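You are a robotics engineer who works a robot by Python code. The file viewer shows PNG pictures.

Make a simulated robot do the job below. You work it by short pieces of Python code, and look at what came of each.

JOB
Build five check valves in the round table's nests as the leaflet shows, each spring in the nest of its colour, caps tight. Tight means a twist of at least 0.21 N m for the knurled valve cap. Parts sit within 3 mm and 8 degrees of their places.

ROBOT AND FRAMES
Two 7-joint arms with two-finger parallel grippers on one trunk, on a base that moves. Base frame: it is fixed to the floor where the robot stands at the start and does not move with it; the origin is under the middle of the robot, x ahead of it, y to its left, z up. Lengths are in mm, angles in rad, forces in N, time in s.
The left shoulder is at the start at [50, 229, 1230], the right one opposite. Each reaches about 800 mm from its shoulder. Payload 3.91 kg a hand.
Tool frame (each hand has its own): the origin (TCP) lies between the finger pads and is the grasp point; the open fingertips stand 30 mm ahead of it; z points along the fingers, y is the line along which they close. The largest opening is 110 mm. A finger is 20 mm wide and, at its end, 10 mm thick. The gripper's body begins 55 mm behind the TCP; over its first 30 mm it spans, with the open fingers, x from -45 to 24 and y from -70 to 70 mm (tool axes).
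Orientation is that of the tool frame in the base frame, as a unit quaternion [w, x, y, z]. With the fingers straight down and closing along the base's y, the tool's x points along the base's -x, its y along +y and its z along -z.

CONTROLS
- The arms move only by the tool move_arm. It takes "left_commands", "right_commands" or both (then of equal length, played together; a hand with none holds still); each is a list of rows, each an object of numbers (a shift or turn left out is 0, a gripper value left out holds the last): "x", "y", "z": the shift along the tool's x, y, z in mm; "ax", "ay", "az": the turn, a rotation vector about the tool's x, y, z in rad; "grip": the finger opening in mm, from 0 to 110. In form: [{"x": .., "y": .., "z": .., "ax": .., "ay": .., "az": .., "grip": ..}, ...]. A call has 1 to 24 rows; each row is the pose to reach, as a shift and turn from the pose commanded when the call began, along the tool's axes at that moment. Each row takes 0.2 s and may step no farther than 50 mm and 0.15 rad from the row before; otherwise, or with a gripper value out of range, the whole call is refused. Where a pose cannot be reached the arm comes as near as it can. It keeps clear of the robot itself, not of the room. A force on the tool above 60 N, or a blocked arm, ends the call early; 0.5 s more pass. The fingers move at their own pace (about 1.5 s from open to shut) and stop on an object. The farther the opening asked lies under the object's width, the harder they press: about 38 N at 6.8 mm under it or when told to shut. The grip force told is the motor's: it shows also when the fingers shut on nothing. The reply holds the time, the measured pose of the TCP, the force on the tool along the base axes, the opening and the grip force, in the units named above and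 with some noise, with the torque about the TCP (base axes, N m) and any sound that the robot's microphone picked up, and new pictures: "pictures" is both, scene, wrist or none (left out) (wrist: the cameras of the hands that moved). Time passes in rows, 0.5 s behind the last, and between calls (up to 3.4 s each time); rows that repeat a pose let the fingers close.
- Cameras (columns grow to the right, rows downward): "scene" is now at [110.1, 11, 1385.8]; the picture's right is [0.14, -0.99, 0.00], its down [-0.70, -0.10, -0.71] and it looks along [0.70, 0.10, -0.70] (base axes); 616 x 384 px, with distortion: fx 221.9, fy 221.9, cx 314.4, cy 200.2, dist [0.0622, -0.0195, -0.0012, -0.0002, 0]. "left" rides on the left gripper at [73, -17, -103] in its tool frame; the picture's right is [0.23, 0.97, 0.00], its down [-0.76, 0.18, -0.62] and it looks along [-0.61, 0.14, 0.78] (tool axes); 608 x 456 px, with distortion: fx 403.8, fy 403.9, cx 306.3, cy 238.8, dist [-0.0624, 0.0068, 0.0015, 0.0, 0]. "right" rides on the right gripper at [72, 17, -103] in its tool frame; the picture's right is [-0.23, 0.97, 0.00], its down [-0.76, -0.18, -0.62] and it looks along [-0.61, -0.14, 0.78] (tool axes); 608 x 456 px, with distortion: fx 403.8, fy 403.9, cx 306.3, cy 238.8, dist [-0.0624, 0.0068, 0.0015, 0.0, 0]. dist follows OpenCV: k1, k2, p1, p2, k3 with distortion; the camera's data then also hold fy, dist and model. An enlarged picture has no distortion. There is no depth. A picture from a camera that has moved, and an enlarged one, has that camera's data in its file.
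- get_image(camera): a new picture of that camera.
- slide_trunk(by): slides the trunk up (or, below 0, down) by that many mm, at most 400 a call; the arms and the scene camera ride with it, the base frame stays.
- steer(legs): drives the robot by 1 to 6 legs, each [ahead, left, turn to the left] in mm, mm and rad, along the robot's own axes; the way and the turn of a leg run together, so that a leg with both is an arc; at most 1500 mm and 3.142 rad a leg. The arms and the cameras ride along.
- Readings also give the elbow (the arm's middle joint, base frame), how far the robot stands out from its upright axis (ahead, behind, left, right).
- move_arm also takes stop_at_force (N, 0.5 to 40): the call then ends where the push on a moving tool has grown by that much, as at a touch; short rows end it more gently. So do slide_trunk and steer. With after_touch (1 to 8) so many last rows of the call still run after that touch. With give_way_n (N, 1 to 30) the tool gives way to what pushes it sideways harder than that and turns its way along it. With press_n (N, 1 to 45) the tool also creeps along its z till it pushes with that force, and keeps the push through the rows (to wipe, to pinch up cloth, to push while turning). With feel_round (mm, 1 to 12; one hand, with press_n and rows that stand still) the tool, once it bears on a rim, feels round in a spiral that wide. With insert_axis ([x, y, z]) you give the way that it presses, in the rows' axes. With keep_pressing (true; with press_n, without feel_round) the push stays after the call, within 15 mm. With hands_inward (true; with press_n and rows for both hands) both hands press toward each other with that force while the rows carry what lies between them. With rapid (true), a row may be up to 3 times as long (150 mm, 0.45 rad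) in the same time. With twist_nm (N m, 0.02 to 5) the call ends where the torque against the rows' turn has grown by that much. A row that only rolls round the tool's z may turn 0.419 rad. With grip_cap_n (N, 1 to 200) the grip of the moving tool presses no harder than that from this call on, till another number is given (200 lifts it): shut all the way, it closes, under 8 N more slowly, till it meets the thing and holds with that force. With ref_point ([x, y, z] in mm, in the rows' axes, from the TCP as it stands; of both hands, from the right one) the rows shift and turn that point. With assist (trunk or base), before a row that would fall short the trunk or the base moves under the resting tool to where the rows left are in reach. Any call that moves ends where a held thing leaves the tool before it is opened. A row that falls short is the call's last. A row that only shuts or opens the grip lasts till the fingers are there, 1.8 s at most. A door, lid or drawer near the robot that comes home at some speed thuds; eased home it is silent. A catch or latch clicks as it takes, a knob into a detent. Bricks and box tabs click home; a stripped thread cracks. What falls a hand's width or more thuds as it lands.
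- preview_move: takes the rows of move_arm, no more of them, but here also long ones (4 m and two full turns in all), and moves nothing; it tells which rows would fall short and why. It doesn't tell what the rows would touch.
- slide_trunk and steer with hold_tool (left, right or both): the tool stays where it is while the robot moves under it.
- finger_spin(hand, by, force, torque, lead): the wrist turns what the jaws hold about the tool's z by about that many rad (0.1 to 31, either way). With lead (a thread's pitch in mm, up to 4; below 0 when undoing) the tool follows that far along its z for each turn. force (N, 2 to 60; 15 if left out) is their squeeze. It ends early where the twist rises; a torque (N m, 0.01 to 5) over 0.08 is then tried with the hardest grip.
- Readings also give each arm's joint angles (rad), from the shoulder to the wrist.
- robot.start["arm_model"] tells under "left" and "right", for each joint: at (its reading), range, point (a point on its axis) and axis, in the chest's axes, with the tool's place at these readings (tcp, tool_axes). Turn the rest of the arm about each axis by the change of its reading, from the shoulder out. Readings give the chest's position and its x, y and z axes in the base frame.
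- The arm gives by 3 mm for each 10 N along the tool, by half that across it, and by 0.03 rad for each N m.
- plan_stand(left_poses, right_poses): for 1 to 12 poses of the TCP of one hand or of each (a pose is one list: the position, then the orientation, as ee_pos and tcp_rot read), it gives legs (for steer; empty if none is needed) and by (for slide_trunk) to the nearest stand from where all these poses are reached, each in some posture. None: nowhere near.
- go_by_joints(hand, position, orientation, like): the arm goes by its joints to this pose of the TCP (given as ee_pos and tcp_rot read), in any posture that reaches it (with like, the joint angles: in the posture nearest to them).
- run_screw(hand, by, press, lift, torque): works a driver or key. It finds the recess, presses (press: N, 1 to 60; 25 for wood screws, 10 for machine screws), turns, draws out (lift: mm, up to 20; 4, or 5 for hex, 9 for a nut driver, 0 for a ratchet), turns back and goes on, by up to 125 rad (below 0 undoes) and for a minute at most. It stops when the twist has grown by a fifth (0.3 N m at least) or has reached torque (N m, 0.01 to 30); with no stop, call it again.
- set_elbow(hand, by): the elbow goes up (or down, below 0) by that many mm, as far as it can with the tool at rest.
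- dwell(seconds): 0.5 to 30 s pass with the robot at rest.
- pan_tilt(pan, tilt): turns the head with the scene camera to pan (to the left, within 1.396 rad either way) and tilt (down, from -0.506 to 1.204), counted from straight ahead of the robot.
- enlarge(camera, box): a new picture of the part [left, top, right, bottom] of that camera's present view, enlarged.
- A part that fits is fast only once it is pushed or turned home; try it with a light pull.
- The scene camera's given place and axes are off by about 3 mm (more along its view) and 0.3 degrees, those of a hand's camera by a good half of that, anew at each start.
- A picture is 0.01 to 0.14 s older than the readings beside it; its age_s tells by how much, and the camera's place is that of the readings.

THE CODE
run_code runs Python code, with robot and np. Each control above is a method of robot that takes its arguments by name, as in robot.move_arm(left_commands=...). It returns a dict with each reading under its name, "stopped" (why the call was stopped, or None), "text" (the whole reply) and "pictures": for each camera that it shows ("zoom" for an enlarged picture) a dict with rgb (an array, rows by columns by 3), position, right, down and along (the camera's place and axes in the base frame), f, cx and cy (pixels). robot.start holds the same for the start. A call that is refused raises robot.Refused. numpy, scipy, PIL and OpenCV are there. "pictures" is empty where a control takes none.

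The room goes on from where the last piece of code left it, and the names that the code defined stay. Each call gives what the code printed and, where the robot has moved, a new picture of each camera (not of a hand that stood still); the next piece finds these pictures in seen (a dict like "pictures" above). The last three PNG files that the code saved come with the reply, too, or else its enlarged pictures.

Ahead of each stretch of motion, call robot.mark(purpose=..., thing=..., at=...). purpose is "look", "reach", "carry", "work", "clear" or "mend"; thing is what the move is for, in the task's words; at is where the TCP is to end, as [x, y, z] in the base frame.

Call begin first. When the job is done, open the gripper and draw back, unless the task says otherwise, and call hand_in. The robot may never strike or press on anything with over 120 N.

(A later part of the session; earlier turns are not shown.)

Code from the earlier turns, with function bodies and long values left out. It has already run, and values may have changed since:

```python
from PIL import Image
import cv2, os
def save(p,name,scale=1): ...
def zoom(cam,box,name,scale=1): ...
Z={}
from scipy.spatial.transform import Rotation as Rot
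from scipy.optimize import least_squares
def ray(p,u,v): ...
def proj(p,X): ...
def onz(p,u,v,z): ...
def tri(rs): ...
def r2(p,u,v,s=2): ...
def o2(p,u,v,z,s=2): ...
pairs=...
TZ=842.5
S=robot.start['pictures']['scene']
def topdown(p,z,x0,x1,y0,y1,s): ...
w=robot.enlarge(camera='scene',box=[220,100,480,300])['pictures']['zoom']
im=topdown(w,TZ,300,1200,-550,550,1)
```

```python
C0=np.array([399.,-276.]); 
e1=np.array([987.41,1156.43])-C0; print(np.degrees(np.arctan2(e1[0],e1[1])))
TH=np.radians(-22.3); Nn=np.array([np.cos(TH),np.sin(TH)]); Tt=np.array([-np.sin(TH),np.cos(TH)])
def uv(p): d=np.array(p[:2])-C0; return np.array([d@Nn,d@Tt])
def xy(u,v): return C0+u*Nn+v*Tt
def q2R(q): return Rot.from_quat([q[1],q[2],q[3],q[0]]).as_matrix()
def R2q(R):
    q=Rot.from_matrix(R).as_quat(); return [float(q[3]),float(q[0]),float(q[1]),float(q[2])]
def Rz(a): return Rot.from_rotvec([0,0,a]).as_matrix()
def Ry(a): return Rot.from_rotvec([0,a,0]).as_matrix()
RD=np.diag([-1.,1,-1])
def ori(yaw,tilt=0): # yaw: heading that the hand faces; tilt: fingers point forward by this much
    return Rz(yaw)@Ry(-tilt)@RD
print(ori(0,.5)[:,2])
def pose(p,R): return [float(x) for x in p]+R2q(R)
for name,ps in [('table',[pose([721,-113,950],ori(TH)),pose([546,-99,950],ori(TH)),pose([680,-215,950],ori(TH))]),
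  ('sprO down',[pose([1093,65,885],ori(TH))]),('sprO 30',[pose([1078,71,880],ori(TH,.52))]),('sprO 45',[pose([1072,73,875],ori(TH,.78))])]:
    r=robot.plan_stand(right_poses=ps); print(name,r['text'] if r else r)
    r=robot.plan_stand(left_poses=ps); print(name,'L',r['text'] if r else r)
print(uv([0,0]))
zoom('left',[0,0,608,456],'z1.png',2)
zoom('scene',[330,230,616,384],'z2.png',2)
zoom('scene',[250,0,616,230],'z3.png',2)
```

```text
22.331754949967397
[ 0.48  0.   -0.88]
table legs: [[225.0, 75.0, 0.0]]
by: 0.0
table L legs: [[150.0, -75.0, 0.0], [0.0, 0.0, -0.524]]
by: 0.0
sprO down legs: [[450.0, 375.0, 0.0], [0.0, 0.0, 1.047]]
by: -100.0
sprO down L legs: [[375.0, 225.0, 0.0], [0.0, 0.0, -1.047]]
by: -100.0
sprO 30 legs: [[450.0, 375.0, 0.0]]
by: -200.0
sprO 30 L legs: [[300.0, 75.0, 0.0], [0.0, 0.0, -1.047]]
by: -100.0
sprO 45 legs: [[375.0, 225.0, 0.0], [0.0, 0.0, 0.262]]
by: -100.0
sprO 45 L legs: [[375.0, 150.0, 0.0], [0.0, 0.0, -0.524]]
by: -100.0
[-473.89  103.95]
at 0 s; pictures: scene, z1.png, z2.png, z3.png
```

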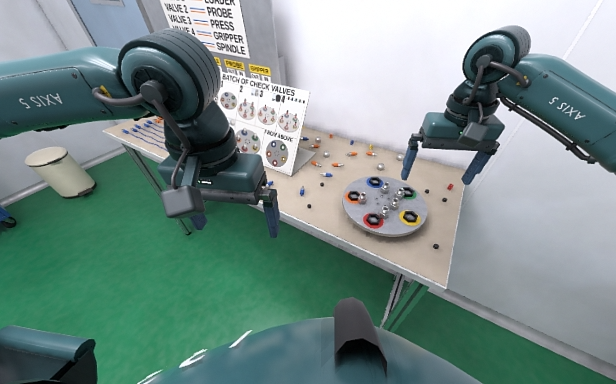

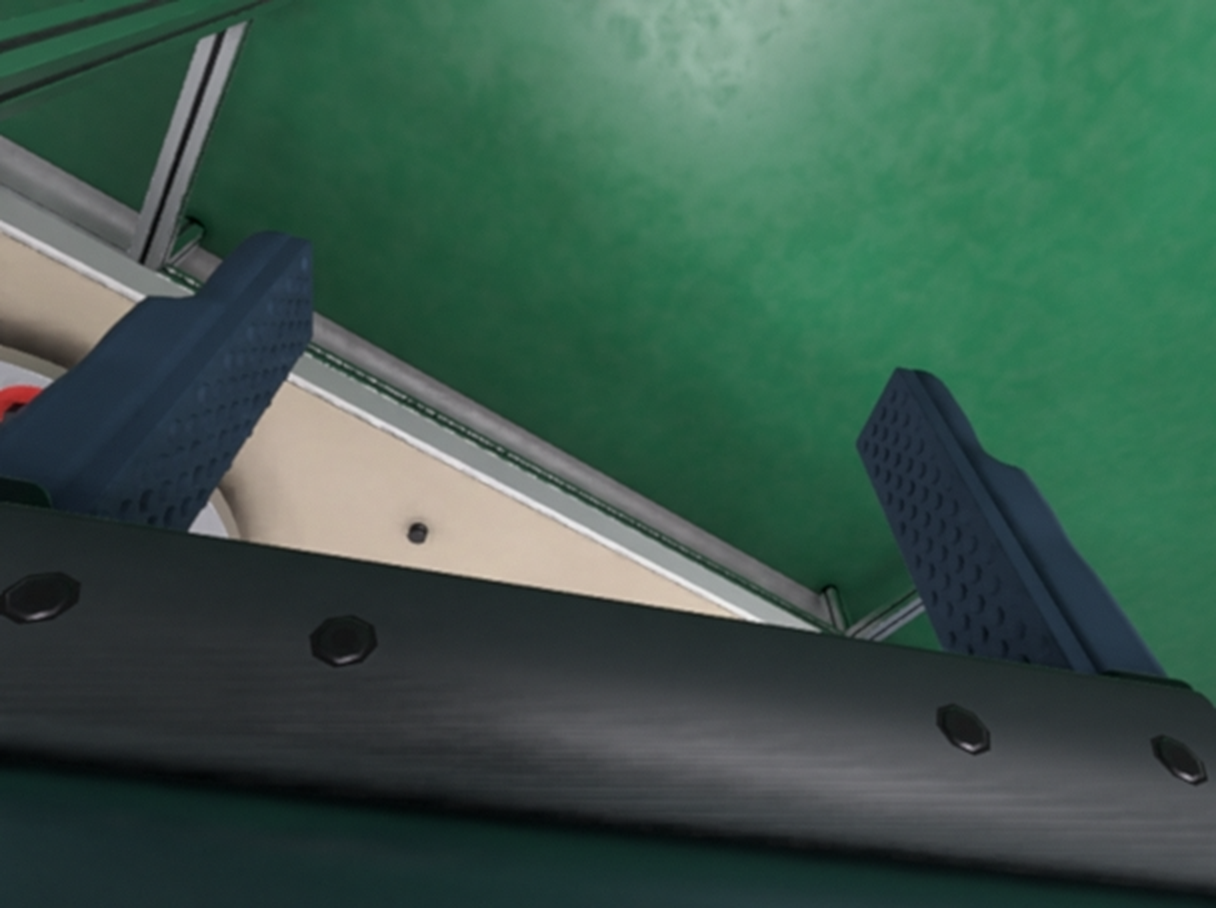

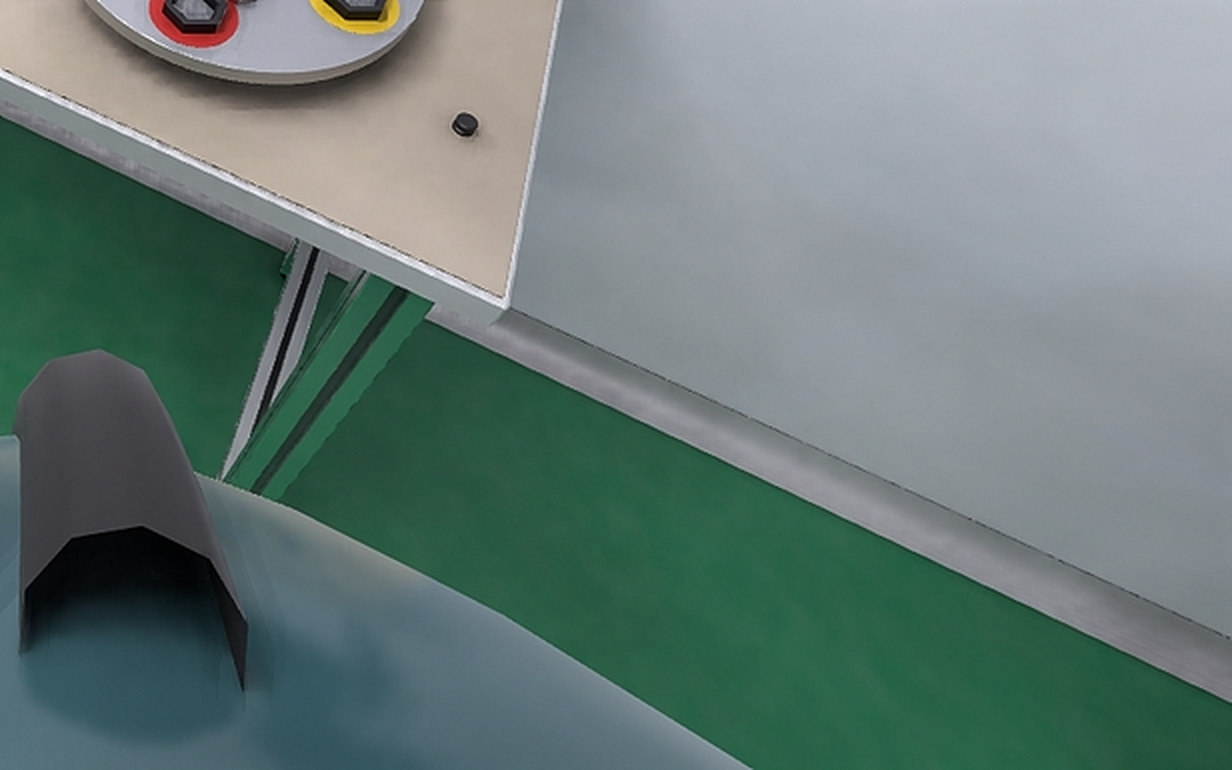

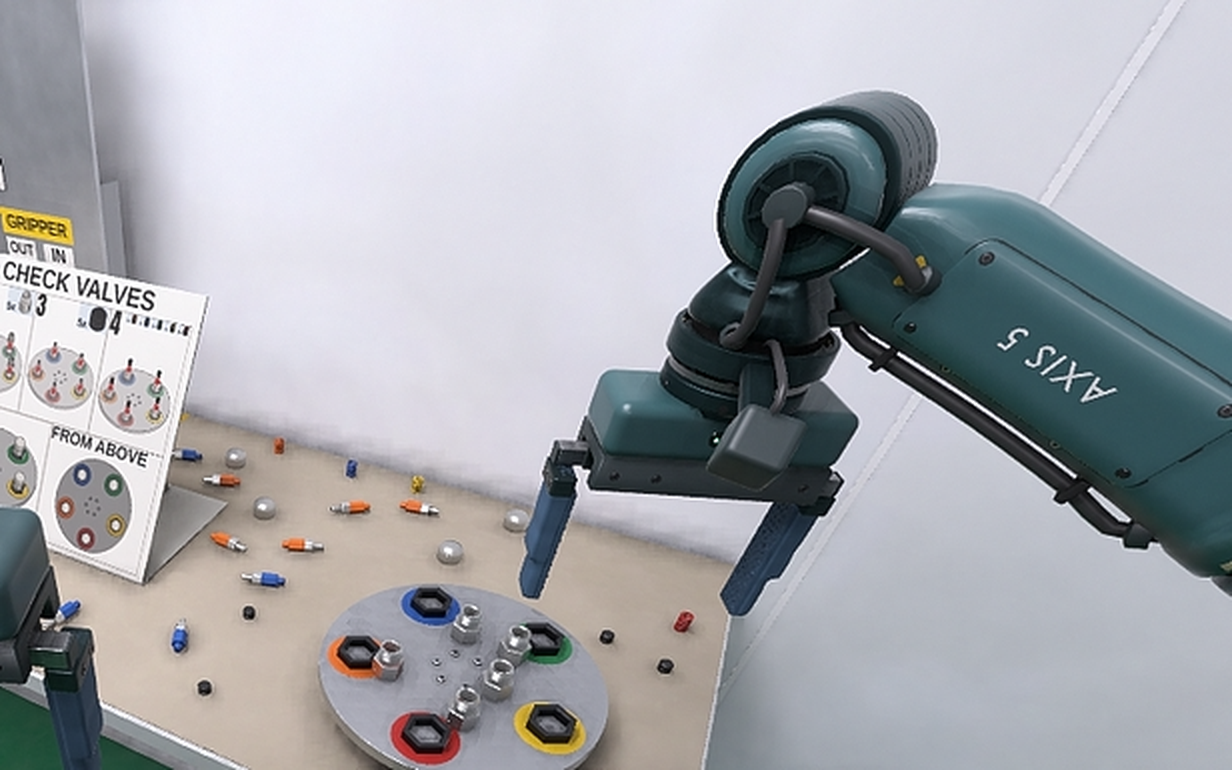

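```python
p2=robot.enlarge(camera='scene',box=[330,230,616,384])['pictures']['zoom']
for u,v in [(425,320),(1232,700),(0,118)]: print('skirt',uv(o2(p2,u,v,0)))
pl=robot.enlarge(camera='left',box=[0,0,608,456])['pictures']['zoom']
for u,v in [(310,345),(800,625),(0,185)]: print('skirt L',uv(o2(pl,u,v,0)))
print('legs',uv(o2(pl,195,235,0)),uv(o2(pl,830,590,0)))
for u,v in [(365,272),(435,305),(222,480),(280,497)]:
    o,d=r2(p2,u,v); print([ (z,uv(o+d*(z-o[2])/d[2]).round()) for z in (800,500,200,0)])
st=robot.start
def cur(h,s): return np.array(s[h+'_ee_pos'],float),q2R(s[h+'_tcp_rot'])
def row(p0,R0,p,R,grip=None):
    d=R0.T@(np.array(p)-p0); a=Rot.from_matrix(R0.T@R).as_rotvec()
    r=dict(x=float(d[0]),y=float(d[1]),z=float(d[2]),ax=float(a[0]),ay=float(a[1]),az=float(a[2]))
    if grip is not None: r['grip']=float(grip)
    return r
p0,R0=cur('right',st)
for z in (842,):
  for x in (350,300,250,200,150,100):
    r=robot.preview_move(right_commands=[row(p0,R0,[400,-100,z],R0),row(p0,R0,[x,0,z],R0)])
    print(x,z,r['text'])
```

```text
skirt [ 493.58 -145.83]
skirt [  497.7  -1003.91]
skirt [493.62 530.7 ]
skirt L [560.46 271.35]
skirt L [ 599.61 1543.37]
skirt L [ 573.74 -239.  ]
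legs [475.32  38.57] [ 468.39 1513.26]
[(800, array([ 4., 66.])), (500, array([199.,  21.])), (200, array([394., -25.])), (0, array([524., -56.]))]
[(800, array([ 4., 25.])), (500, array([199., -42.])), (200, array([ 394., -109.])), (0, array([ 523., -154.]))]
[(800, array([-154.,  106.])), (500, array([-40.,  80.])), (200, array([74., 54.])), (0, array([150.,  37.]))]
[(800, array([-146.,   76.])), (500, array([-28.,  36.])), (200, array([90., -5.])), (0, array([168., -32.]))]
350 842 every row is in reach
300 842 every row is in reach
250 842 every row is in reach
200 842 right hand would fall short: row 2 (row 2: the arm would meet the robot's body; short by 8.0 mm and 0.0 rad; the last pose is in reach with the trunk moved by -400.0 mm; with assist the robot looks for a place from which the rows are in reach)
150 842 right hand would fall short: row 2 (row 2: the arm would meet the robot's body; short by 62.0 mm and 0.0 rad; no clear posture reaches the last pose from here; it does with the base -71.0 mm ahead and 71.0 to the left; it does with the tool turned by [0.0, 0.524, 0.0] rad about the base axes; with assist the robot looks for a place from which the rows are in reach)
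100 842 right hand would fall short: row 2 (row 2: the arm would meet the robot's body; short by 113.0 mm and 0.0 rad; no clear posture reaches the last pose from here; it does with the base -141.0 mm ahead and 141.0 to the left; with assist the robot looks for a place from which the rows are in reach)
at 0 s; pictures: scene, 030_zoom.png, 031_zoom.png
```

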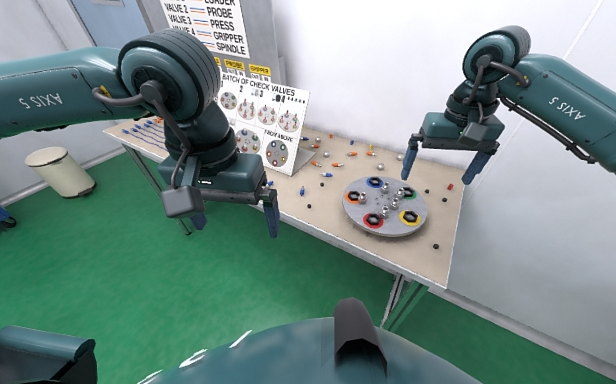

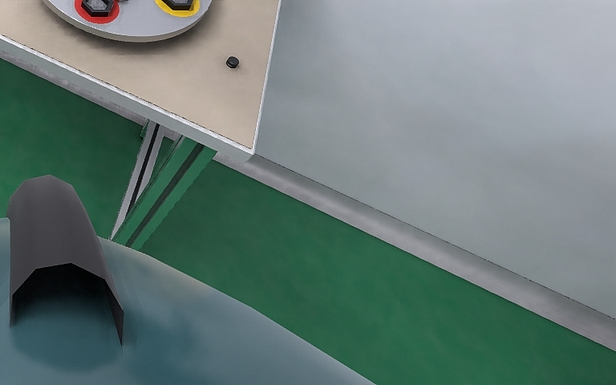

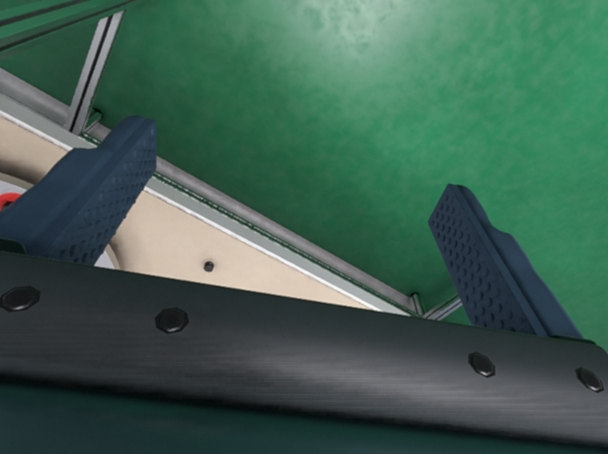

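```python
import re
def probe(z,y,R,x=60):
    r=robot.preview_move(right_commands=[row(p0,R0,[400,-150,max(z,800)],R),row(p0,R0,[330,y,z],R),row(p0,R0,[x,y,z],R)])
    m=re.findall(r'row (\d): ([^;]*); short by ([\d.]+) mm and ([\d.]+)',r['text']); return m
for z in (1000,900,800,700,600):
    for y in (0,-100):
        print(z,y,'yaw0',probe(z,y,ori(0),100),'back',probe(z,y,ori(0,-0.6),60))
```

```text
1000 0 yaw0 [('3', "the arm would meet the robot's body", '131.0', '0.0')] back [('3', "the arm would meet the robot's body", '98.0', '0.0')]
1000 -100 yaw0 [('3', 'joint 4 at its end (1 is at the shoulder)', '132.0', '0.0')] back [('3', "the arm would meet the robot's body", '97.0', '0.0')]
900 0 yaw0 [('3', "the arm would meet the robot's body", '108.0', '0.0')] back [('3', "the arm would meet the robot's body", '71.0', '0.0')]
900 -100 yaw0 [('3', "the arm would meet the robot's body", '106.0', '0.0')] back [('3', "the arm would meet the robot's body", '72.0', '0.0')]
800 0 yaw0 [('3', "the arm would meet the robot's body", '106.0', '0.0')] back [('3', "the arm would meet the robot's body", '72.0', '0.0')]
800 -100 yaw0 [('3', "the arm would meet the robot's body", '108.0', '0.0')] back [('3', "the arm would meet the robot's body", '71.0', '0.0')]
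700 0 yaw0 [('3', "the arm would meet the robot's body", '106.0', '0.0')] back [('3', "the arm would meet the robot's body", '128.0', '0.0')]
700 -100 yaw0 [('3', "the arm would meet the robot's body", '108.0', '0.0')] back [('3', "the arm would meet the robot's body", '127.0', '0.0')]
600 0 yaw0 [('3', "the arm would meet the robot's body", '163.0', '0.0')] back [('2', 'the arm is stretched', '74.0', '0.0')]
600 -100 yaw0 [('3', "the arm would meet the robot's body", '163.0', '0.0')] back [('2', 'the arm is stretched', '25.0', '0.0')]
at 0 s; pictures: scene
```

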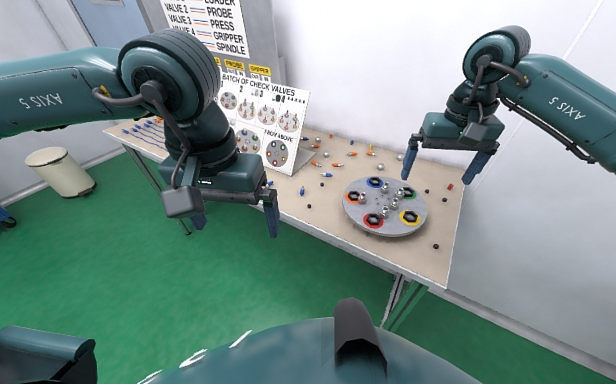

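```python
rs=[robot.get_image(camera='right') for i in range(6)]
for r in rs: print(r['t'],r['right_ee_pos'],r['right_tcp_rot'],r['pictures']['right']['position'],r['pictures']['right']['along'],r['right_ft_force'],r['robot x, y, heading'])
# leaflet top right corner
o,d=ray(S,310,90); 
T3=np.array([*Tt,0]); s=(575-uv(o)[1])/(d@T3); print('leaflet top',o+s*d,uv(o+s*d))
B=xy(-270,470); print(B)
def prev_rel(pts,B,dz=0):
    rows=[row(p0,R0,np.array(p)-[B[0],B[1],dz],R) for p,R in pts]
    return robot.preview_move(right_commands=rows)['text']
for n,p,R in [('nestR',[546,-100,935],ori(TH)),('nestY',[573,-205,935],ori(TH)),('nestB',[721,-113,935],ori(TH)),('pop',[747,-302,876],ori(TH)),('pop2',[619,98,876],ori(TH)),('pop5',[514,-280,876],ori(TH)),('sprR',[780,-386,882],ori(TH)),('sprO',[1075,65,878],ori(0,.6)),('sprY',[1000,-118,878],ori(TH,.5)),('cap1',[1045,118,878],ori(0.3,.4)),('cap4',[945,-237,878],ori(TH,.2))]:
    for dz in (0,-100):
        print(n,dz,prev_rel([([620,-136,1050],ori(TH)),(p,R)],B,dz))
```

```text
Traceback (most recent call last):
  File "code11", line 3, in <module>
    for r in rs: print(r['t'],r['right_ee_pos'],r['right_tcp_rot'],r['pictures']['right']['position'],r['pictures']['right']['along'],r['right_ft_force'],r['robot x, y, heading'])
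                       ~^^^^^
KeyError: 't'
at 0 s; pictures: none, as the robot has not moved
```

```python
for r in rs: print(r.keys(),r['pictures']['right']['position'],np.array(r['pictures']['right']['along'])*1000)
o,d=ray(S,310,90); 
T3=np.array([*Tt,0]); s=(575-uv(o)[1])/(d@T3); print('leaflet top',o+s*d,uv(o+s*d))
B=xy(-270,470); print(B)
def prev_rel(pts,B,dz=0):
    rows=[row(p0,R0,np.array(p)-[B[0],B[1],dz],R) for p,R in pts]
    return robot.preview_move(right_commands=rows)['text']
for n,p,R in [('nestR',[546,-100,935],ori(TH)),('nestY',[573,-205,935],ori(TH)),('nestB',[721,-113,935],ori(TH)),('pop',[747,-302,876],ori(TH)),('pop2',[619,98,876],ori(TH)),('pop5',[514,-280,876],ori(TH)),('sprR',[780,-386,882],ori(TH)),('sprO',[1075,65,878],ori(0,.6)),('sprY',[1000,-118,878],ori(TH,.5)),('cap1',[1045,118,878],ori(0.3,.4)),('cap4',[945,-237,878],ori(TH,.2))]:
    for dz in (0,-100):
        print(n,dz,prev_rel([([620,-136,1050],ori(TH)),(p,R)],B,dz)[:200])
```

```text
dict_keys(['stopped', 'text', 'taken', 'pictures']) [ 434.5 -170.1 1217.2] [ 607.7 -140.2 -781.7]
dict_keys(['stopped', 'text', 'taken', 'pictures']) [ 434.5 -170.1 1217.2] [ 607.7 -140.2 -781.7]
dict_keys(['stopped', 'text', 'taken', 'pictures']) [ 434.5 -170.1 1217.2] [ 607.7 -140.2 -781.7]
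dict_keys(['stopped', 'text', 'taken', 'pictures']) [ 434.5 -170.1 1217.2] [ 607.7 -140.2 -781.7]
dict_keys(['stopped', 'text', 'taken', 'pictures']) [ 434.5 -170.1 1217.2] [ 607.7 -140.2 -781.7]
dict_keys(['stopped', 'text', 'taken', 'pictures']) [ 434.5 -170.1 1217.2] [ 607.7 -140.2 -781.7]
leaflet top [ 910.94  135.52 1112.97] [317.5 575. ]
[327.54 261.3 ]
nestR 0 every row is in reach
nestR -100 right hand would fall short: row 2 (row 2: joint 4 at its end (1 is at the shoulder); short by 21.0 mm and 0.0 rad; the last pose is in reach with the trunk moved by -100.0 mm; with assist the robot l
nestY 0 every row is in reach
nestY -100 every row is in reach
nestB 0 every row is in reach
nestB -100 every row is in reach
pop 0 every row is in reach
pop -100 every row is in reach
pop2 0 every row is in reach
pop2 -100 every row is in reach
pop5 0 every row is in reach
pop5 -100 every row is in reach
sprR 0 right hand would fall short: row 2 (row 2: joint 7 at its end (1 is at the shoulder); short by 49.0 mm and 0.0 rad; another posture of the arm reaches the last pose; with assist the robot looks for a 
sprR -100 right hand would fall short: row 2 (row 2: joint 7 at its end (1 is at the shoulder); short by 37.0 mm and 0.0 rad; another posture of the arm reaches the last pose; with assist the robot looks for a 
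sprO 0 right hand would fall short: row 2 (row 2: the arm is stretched; short by 13.0 mm and 0.017 rad; the last pose is in reach with the trunk moved by -50.0 mm; with assist the robot looks for a place fro
sprO -100 every row is in reach
sprY 0 every row is in reach
sprY -100 every row is in reach
cap1 0 right hand would fall short: row 2 (row 2: joint 7 at its end (1 is at the shoulder); short by 31.0 mm and 0.052 rad; the last pose is in reach with the trunk moved by -100.0 mm; with assist the robot
cap1 -100 right hand would fall short: row 2 (row 2: joint 7 at its end (1 is at the shoulder); short by 11.0 mm and 0.017 rad; another posture of the arm reaches the last pose; with assist the robot looks for 
cap4 0 right hand would fall short: row 2 (row 2: joint 7 at its end (1 is at the shoulder); short by 5.0 mm and 0.0 rad; the last pose is in reach with the trunk moved by -50.0 mm; with assist the robot loo
cap4 -100 every row is in reach
at 0 s; pictures: scene
```

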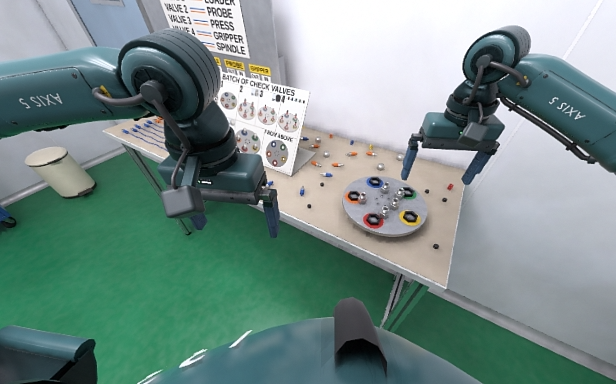

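```python
robot.mark(purpose='reach',thing='valve bodies on the round table',at=[607,-137,1115])
r=robot.steer(legs=[[100,50,0]])
print(r['stopped'],r['right_ee_pos'],r['robot x, y, heading'])
r=robot.steer(legs=[[225,210,0]],hold_tool='right')
print(r['text'])
r=robot.pan_tilt(pan=-0.6,tilt=0.78)
st=r
```

```text
None [607.0, -138.1, 1115.2] [101.8, 48.5, 0.001]
t: 8.4
left_ee_pos: [634.8, 425.0, 1134.1]
left_tcp_rot: [0.0, -0.001, 1.0, 0.001]
left_ft_force: [-0.3, 0.1, -1.3]
left_wrist_torque: [-0.03, 0.0, -0.02]
left_grip_width: 110.3
left_gripper_force: 0.1
left_joint angles: [1.803, 0.887, -1.45, 2.3, -1.258, 1.693, -1.698]
left_elbow: [579.3, 717.6, 1279.6]
right_ee_pos: [605.2, -137.1, 1113.1]
right_tcp_rot: [0.0, 0.0, 1.0, -0.001]
right_ft_force: [-0.4, 0.1, 1.4]
right_wrist_torque: [-0.01, 0.02, 0.02]
right_grip_width: 109.9
right_gripper_force: 0.0
right_joint angles: [1.262, 1.731, -1.004, 2.264, -1.365, 1.74, -2.578]
right_elbow: [345.2, -276.8, 1249.8]
trunk travel left (down, up): [-450.0, 53.0]
robot x, y, heading: [326.1, 261.2, 0.002]
stands out: [357.0, 295.0, 518.0, 602.0]
chest position: [322.6, 260.7, 1228.9]
chest axes: [[1.0, 0.0008, 0.0], [-0.0008, 1.0, 0.0002], [0.0, -0.0002, 1.0]]
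head pan, tilt: [0.136, 0.78]
at 10 s; pictures: scene, right, left
```

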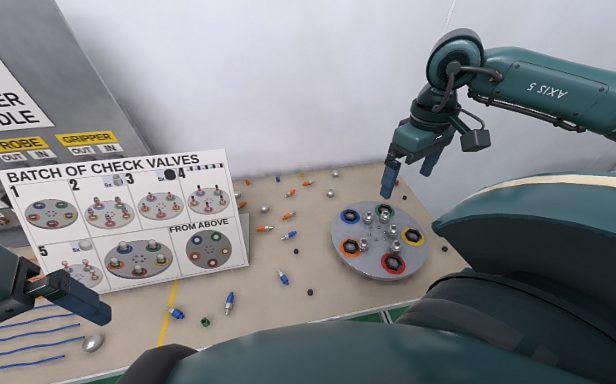

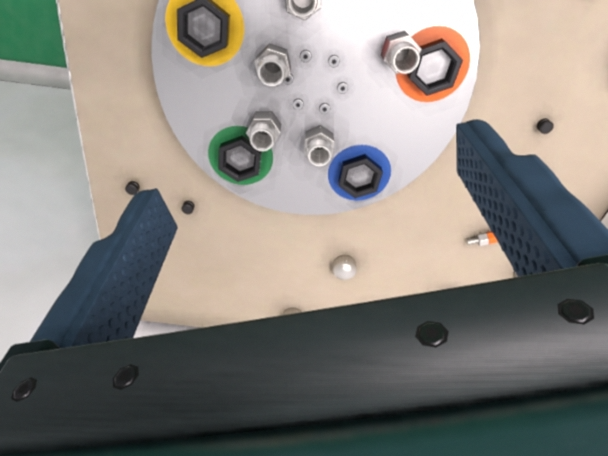

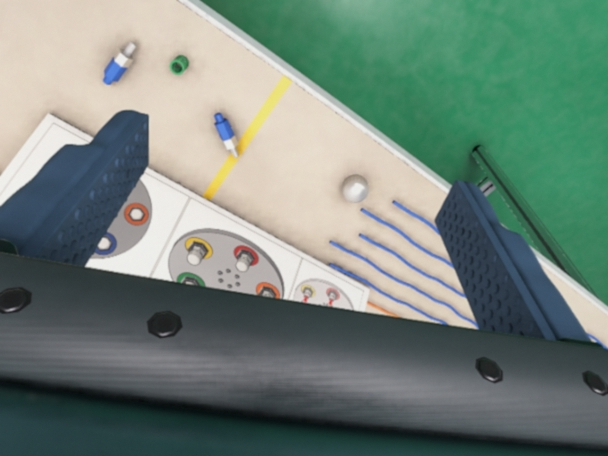

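```python
S1=seen['scene']; 
zoom('scene',[20,225,125,300],'z1.png',2)
Z['s1']=zoom('scene',[325,195,435,285],'z2.png',2)
Z['r3']=zoom('right',[150,0,480,220],'z3.png',2)
Z['l1']=zoom('left',[140,20,400,220],'z4.png',2)
print(onz(seen['left'],179,66,852),uv(onz(seen['left'],179,66,852)),onz(seen['left'],355,188,855),uv(onz(seen['left'],355,188,855)))
```

```text
[689.95 317.66 852.  ] [ 43.92 659.67] [777.58 514.67 855.  ] [ 50.24 875.19]
at 10 s; pictures: z2.png, z3.png, z4.png
```

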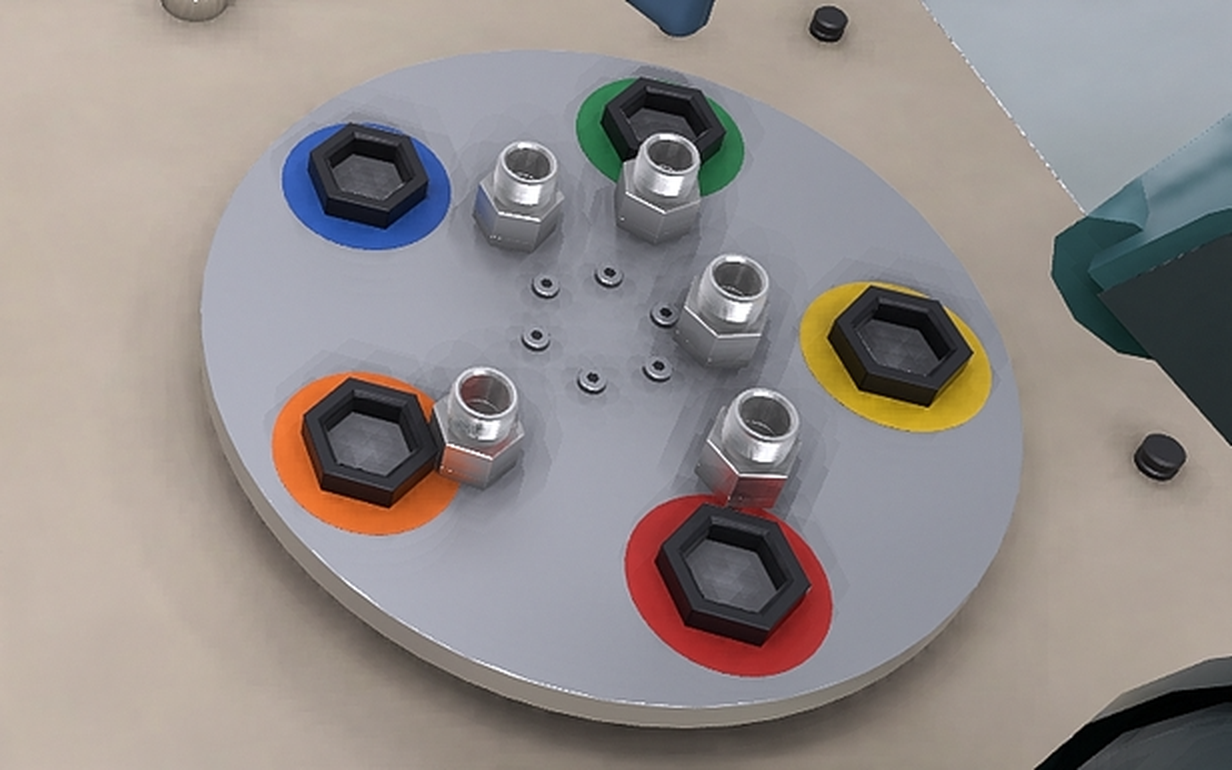

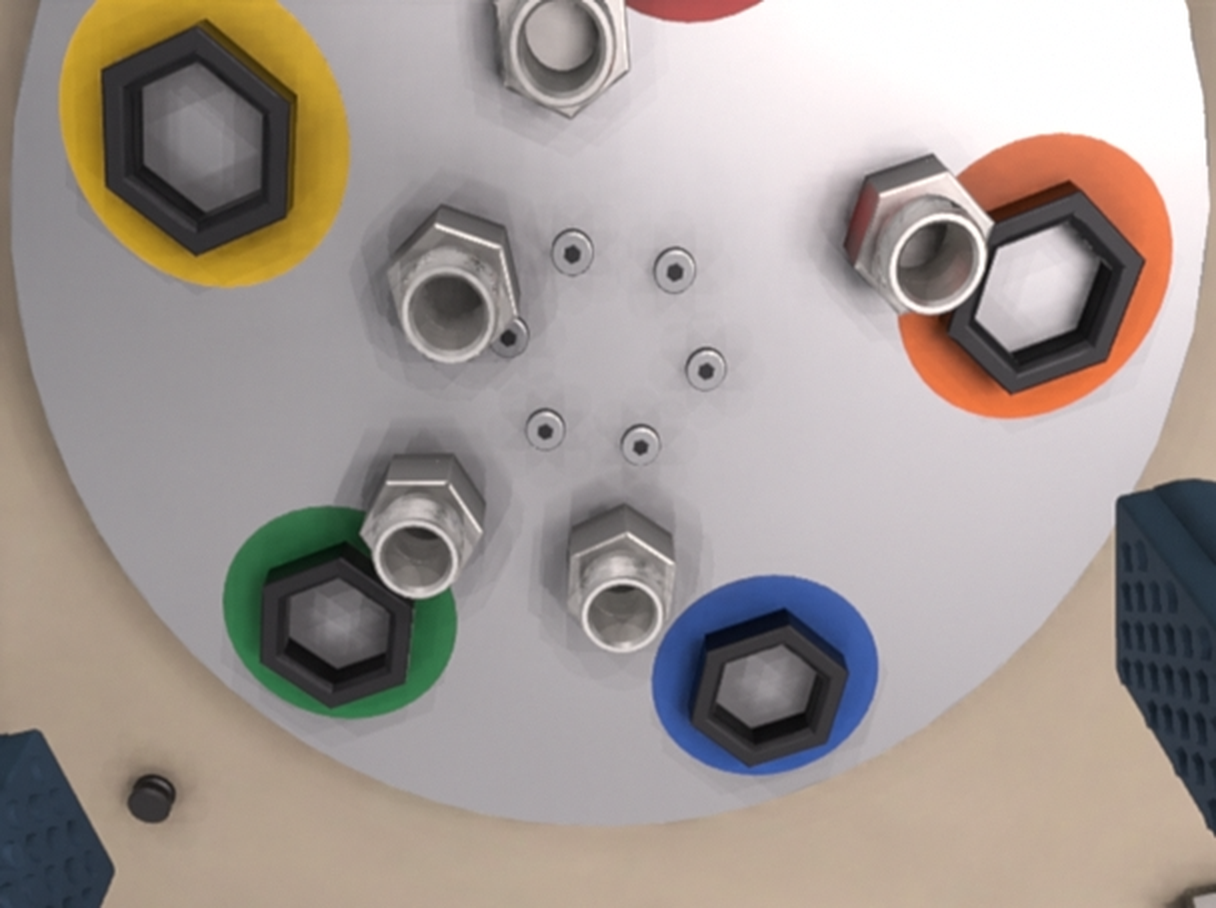

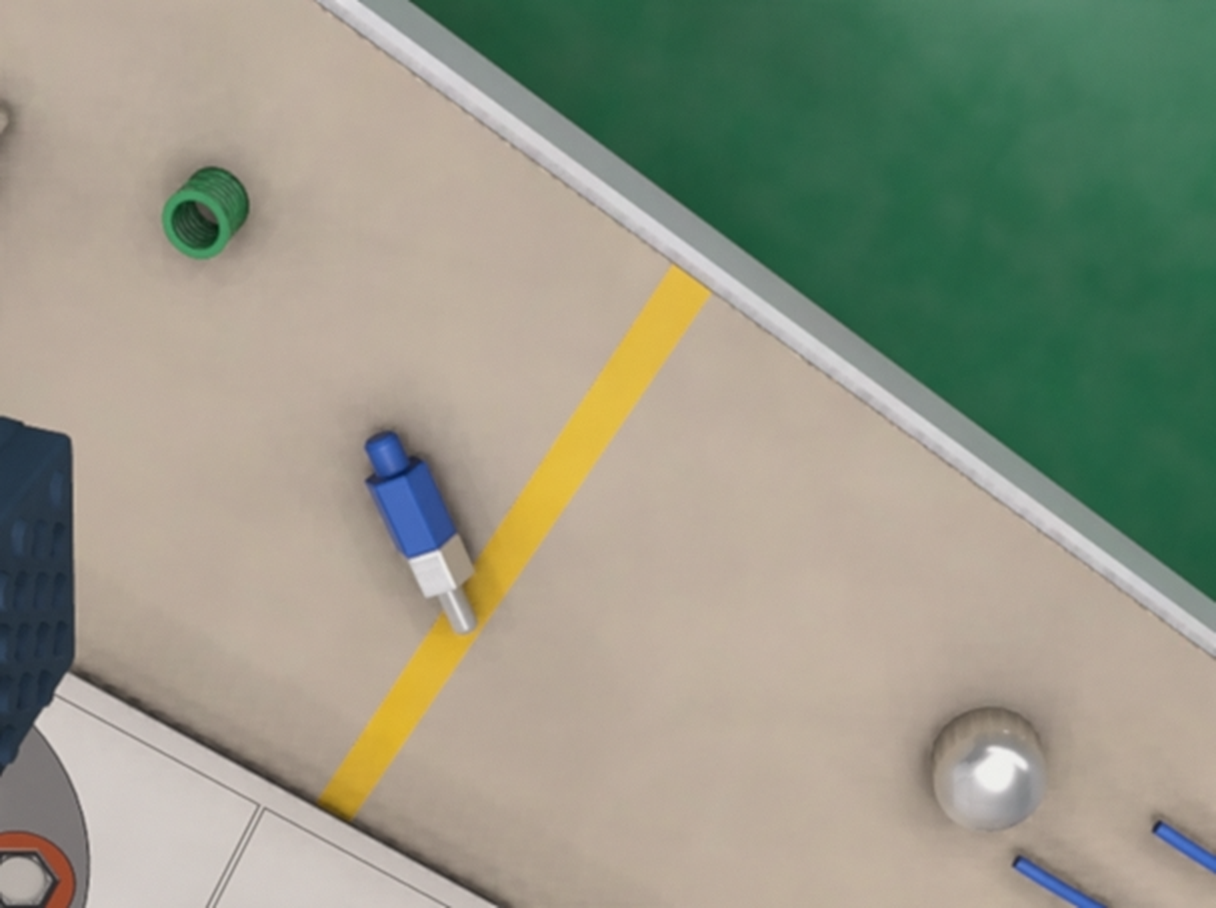

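View /workdir/runs/start0/z1.png

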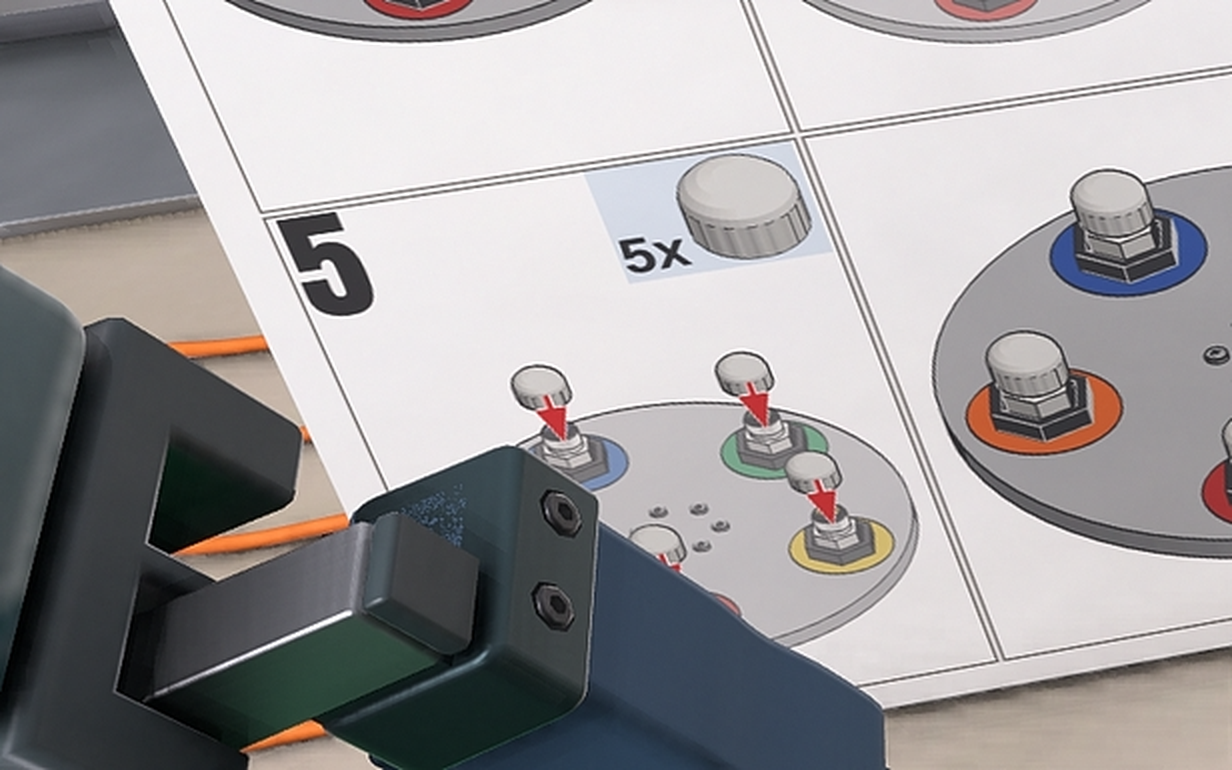

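```python
zoom('scene',[95,165,190,225],'z2.png',2)
zoom('scene',[160,160,245,220],'z3.png',2)
Z['pp']=zoom('scene',[285,268,335,300],'z4.png',1)
```

```text
at 10 s; pictures: z2.png, z3.png, z4.png
```

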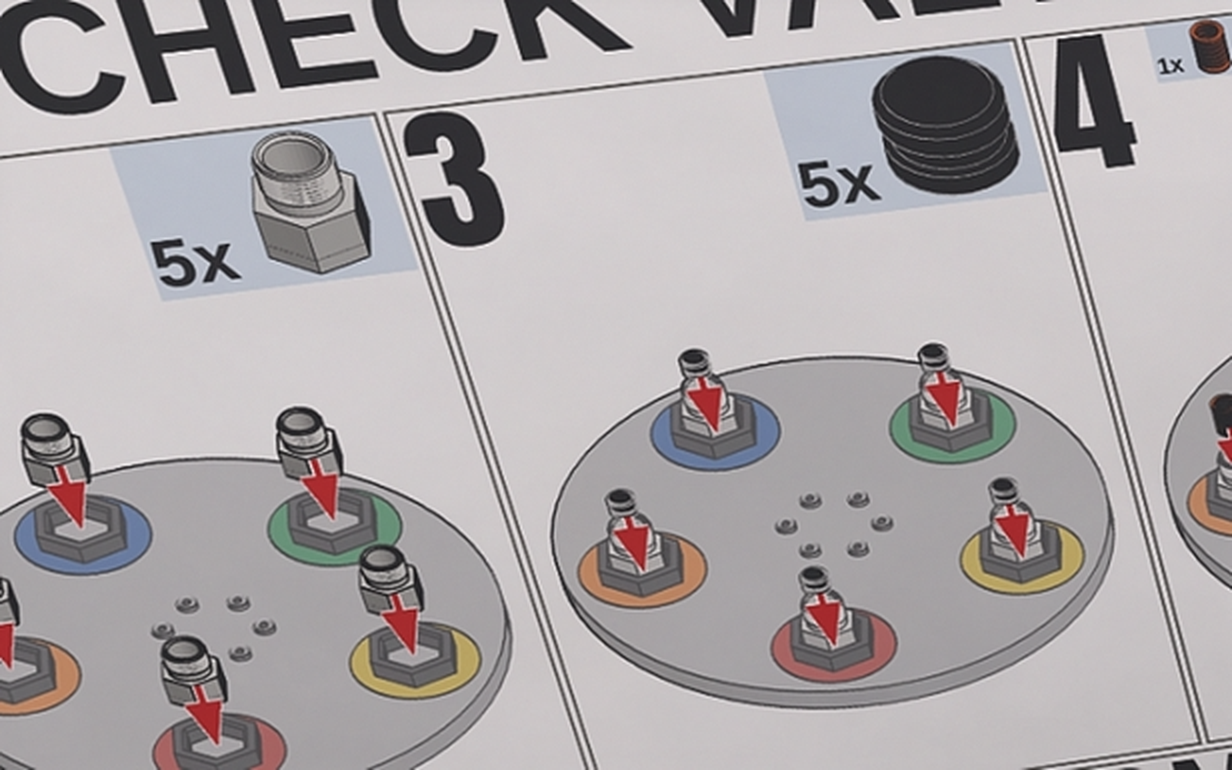

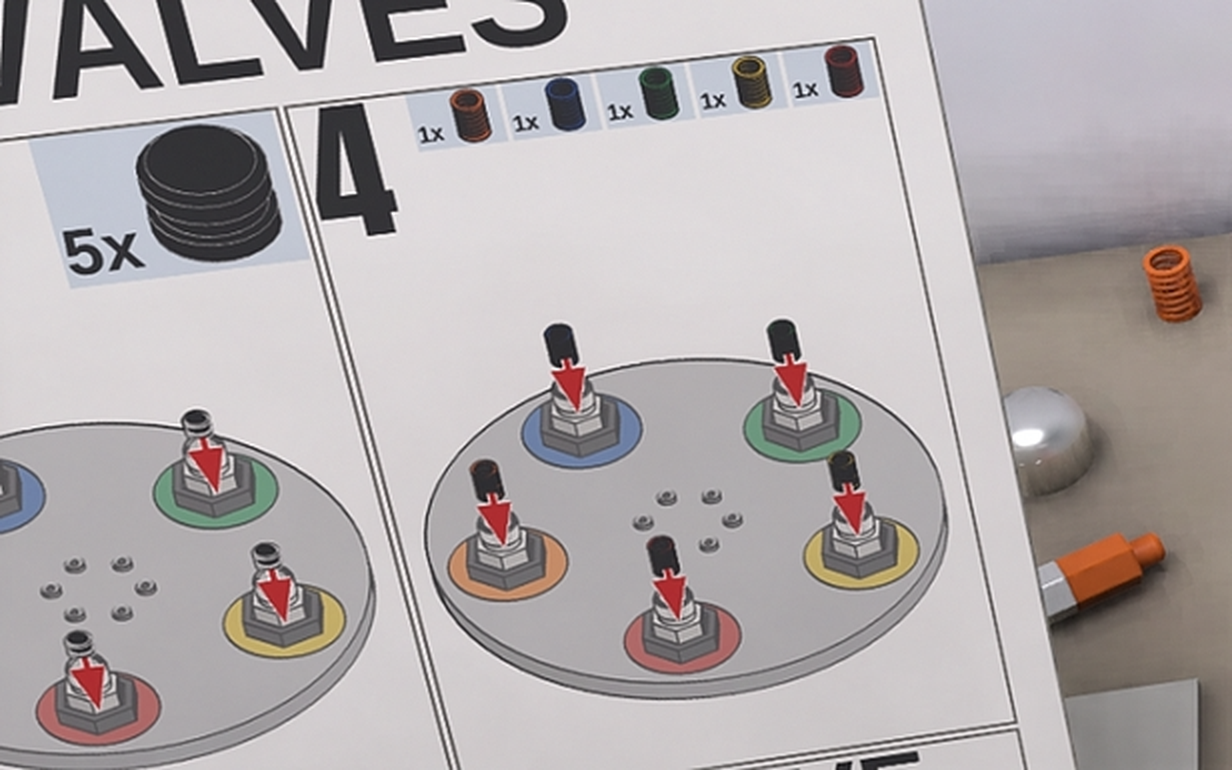

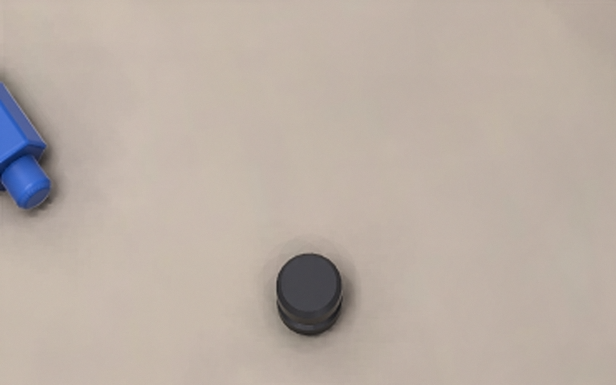

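```python
from scipy.ndimage import map_coordinates, gaussian_filter
def prep(p,s=0.8):
    if '_g' not in p: p['_g']=np.stack([gaussian_filter(p['rgb'][...,c].astype(np.float32),s) for c in range(3)],-1)
    return p['_g']
def samp(p,uv):
    g=prep(p); return np.stack([map_coordinates(g[...,c],[uv[...,1],uv[...,0]],order=1,mode='nearest') for c in range(3)],-1)
def find_edges(p,uvs,nrm,w,pol=0,thr=3.0,near=0.5):
    ts=np.arange(-w-1,w+1.01,0.5)
    P=uvs[:,None,:]+ts[None,:,None]*nrm[:,None,:]
    I=samp(p,P); G=(I[:,2:]-I[:,:-2]); tt=ts[1:-1]
    m=np.linalg.norm(G,axis=2)/np.sqrt(3)
    pol=np.broadcast_to(pol,(len(uvs),))
    sg=G.mean(2)*pol[:,None]
    m=np.where(pol[:,None]!=0,np.maximum(sg,0),m)
    sc=m*(1-near*(tt[None]/(w+1))**2)
    k=np.clip(sc.argmax(1),1,len(tt)-2); i=np.arange(len(k))
    a,b,c=m[i,k-1],m[i,k],m[i,k+1]; den=a-2*b+c
    off=tt[k]+np.where(den<-1e-6,0.5*(a-c)/np.minimum(den,-1e-6),0).clip(-1,1)*0.5
    H,W=p['rgb'].shape[:2]
    ok=(b>thr)&(b>=a)&(b>=c)&(uvs[:,0]>3)&(uvs[:,0]<W-4)&(uvs[:,1]>3)&(uvs[:,1]<H-4)
    return off,ok
def camadj(p,c):
    q=dict(p); R=Rot.from_rotvec(np.array(c[3:6])*1e-3).as_matrix()
    q['position']=np.array(p['position'])+c[:3]
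    for k in ('right','down','along'): q[k]=R@np.array(p[k])
    return q
# a model gives for (params, view index) -> camera, points, outward points (for normals), tangents, polarity
def fit(model,x0,views,ws=(8,5,3,2),prior=None,fs=0.5,verbose=True,thr=3.0):
    x=np.array(x0,float)
    for w in ws:
        obs=[]
        for i,p in enumerate(views):
            cam,P,T,O,pol,vis=model(x,i)
            a=proj(cam,P); t=proj(cam,P+0.05*T)-a; t/=np.linalg.norm(t,axis=1)[:,None]+1e-12
            n=np.stack([t[:,1],-t[:,0]],1); o=proj(cam,P+0.05*O)-a; n*=np.where((n*o).sum(1)<0,-1,1)[:,None]
            off,ok=find_edges(p,a,n,w,pol,thr); ok&=vis
            obs.append((a+off[:,None]*n,n,ok))
        def res(y,pr=True):
            out=[]
            for i,(m,n,ok) in enumerate(obs):
                cam,P=model(y,i)[:2]; out.append(((proj(cam,P)-m)*n).sum(1)[ok])
            r=np.concatenate(out)
            if not pr: return r
            c=max(fs,w/4); r=np.sign(r)*c*np.sqrt(np.log1p((r/c)**2))
            return np.concatenate([r,prior(y)]) if prior else r
        sol=least_squares(res,x,x_scale='jac',diff_step=None); x=sol.x
    r=res(x,False)
    if verbose: print('n',len(r),'inl',(abs(r)<1).sum(),'med',np.median(abs(r)).round(2))
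    fit.obs=obs; fit.r=r
    return x
def draw(model,x,i,p,name,s=2,crop=None):
    cam,P,T,O,pol,vis=model(x,i)
    im=np.array(Image.fromarray(p['rgb']).resize((p['rgb'].shape[1]*s,p['rgb'].shape[0]*s),Image.LANCZOS))
    for u,v in proj(cam,P[vis]): cv2.circle(im,(int(round(((u+.5)*s-.5)*16)),int(round(((v+.5)*s-.5)*16))),16,(255,0,255),-1,cv2.LINE_AA,4)
    if name: save(im,name)
    return im
def circle(c,r,n=48,pol=0):
    a=np.arange(n)*2*np.pi/n; O=np.stack([np.cos(a),np.sin(a),0*a],1); T=np.stack([-np.sin(a),np.cos(a),0*a],1)
    return [np.array(c)+r*O,T,O,np.full(n,pol),np.ones(n,bool)]
def hexring(c,af,ang,n=6,pol=0,m=0.75):
    P=[];T=[];O=[]
    for k in range(6):
        a=ang+k*np.pi/3; o=np.array([np.cos(a),np.sin(a),0]); t=np.array([-o[1],o[0],0])
        s=np.linspace(-m,m,n)*af/2*np.tan(np.pi/6)
        P.append(np.array(c)+o*af/2+s[:,None]*t);T+= [t]*n;O+=[o]*n
    return [np.concatenate(P),np.array(T),np.array(O),np.full(6*n,pol),np.ones(6*n,bool)]
def facing(e,cam,sgn=1,mar=0.0):
    d=np.array(cam['position'])-e[0]; d/=np.linalg.norm(d,axis=1)[:,None]
    e[4]=e[4]&(sgn*(d*e[2]).sum(1)>mar); return e
def cat(cam,es): return (cam,*[np.concatenate([e[k] for e in es]) for k in range(5)])
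# manual start values
for nm,pts in dict(Y=[(102,72),(203,27),(291,103),(285,219),(196,255),(105,184)],O=[(1078,192),(1144,261),(1108,362),(1013,394),(949,329),(983,228)],B=[(790,624),(846,670),(827,741),(750,766),(692,721),(711,649)],G=[(341,557),(412,603),(406,677),(331,708),(261,660),(268,587)]).items():
    P=np.array([o2(Z['r3'],u,v,900.3) for u,v in pts]); c=P.mean(0); d=P-c
    print(nm,c,np.linalg.norm(d,axis=1).mean()*2*np.cos(np.pi/6),(np.degrees(np.arctan2(d[:,1],d[:,0]))+30)%60)
P=np.array([o2(Z['s1'],u,v,900.3) for u,v in [(698,505),(773,515),(810,585),(766,637),(688,621),(656,554)]]); c=P.mean(0); d=P-c
print('R',c,np.linalg.norm(d,axis=1).mean()*2*np.cos(np.pi/6),(np.degrees(np.arctan2(d[:,1],d[:,0]))+30)%60)
print(o2(Z['r3'],653,675,890),o2(Z['r3'],878,665,890))
```

```text
Y [ 573.59 -205.6   900.3 ] 35.919636736365426 [8.78 4.67 8.   6.48 6.85 6.15]
O [640.69 -42.49 900.3 ] 35.56711701319912 [9.96 7.21 7.25 8.63 5.88 6.19]
B [ 723.11 -113.09  900.3 ] 35.52581895866328 [7.44 9.07 7.59 7.96 7.46 6.12]
G [ 681.63 -213.73  900.3 ] 35.41907489552326 [ 8.07 10.02 10.05  7.2   7.48  7.86]
R [ 545.02 -100.6   900.3 ] 37.910732087170445 [ 8.49 12.4  11.73  7.04 10.85 13.07]
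[ 716.21 -141.18  890.  ] [726.42 -84.36 890.  ]
at 10 s; pictures: none, as the robot has not moved
```

```python
NAMES=['B','O','R','Y','G']
def tt_edges(cam,cx,cy,z,phi,Rn=93,Rd=29,AF=35.6,h=10,dang=None,only=None):
    es=[]
    for k,nm in enumerate(NAMES):
        if only and nm not in only: continue
        a=phi+k*2*np.pi/5; c=np.array([cx+Rn*np.cos(a),cy+Rn*np.sin(a),z])
        es.append(circle(c,Rd,60))
        es.append(facing(hexring(c+[0,0,h],AF,phi+dang,6,1),cam,-1,0.08))
        es.append(facing(hexring(c,AF,phi+dang,6,1),cam,1,0.08))
    return es
V=[Z['r3'],Z['r1'],Z['s1'],Z['d']]
def m_tt(x,i):
    cam=V[i] if i==0 else camadj(V[i],x[9+6*(i-1):15+6*(i-1)])
    return cat(cam,tt_edges(cam,*x[:9]))
x0=[632.8,-135,890.3,np.radians(13.7),93,29,35.6,10,np.radians(-6)]+[0]*18
sig=np.array([0.4]*3+[1.5]*3+([3.]*3+[5.]*3)*2)
x=fit(m_tt,x0,V,ws=(10,8,5,3,2,2),prior=lambda y:y[9:]/sig)
print(x[:9],np.degrees(x[3]),np.degrees(x[3]+x[8]));print(x[9:].reshape(3,6))
draw(m_tt,x,0,V[0],'z1.png');draw(m_tt,x,2,V[2],'z2.png');xtt=x.copy()
```

```text
n 1474 inl 1409 med 0.13
[ 632.45 -135.12  894.25    0.24   91.69   28.8    35.66    9.67   -0.11] 13.6019584289328 7.524652530234531
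[[ 0.11  0.03  0.44 -0.23 -1.11 -0.82]
 [ 0.21  0.56  3.09  1.81 -2.88  2.89]
 [ 0.34 -2.47  2.73  3.3  -1.52  2.98]]
at 10 s; pictures: z1.png, z2.png
```

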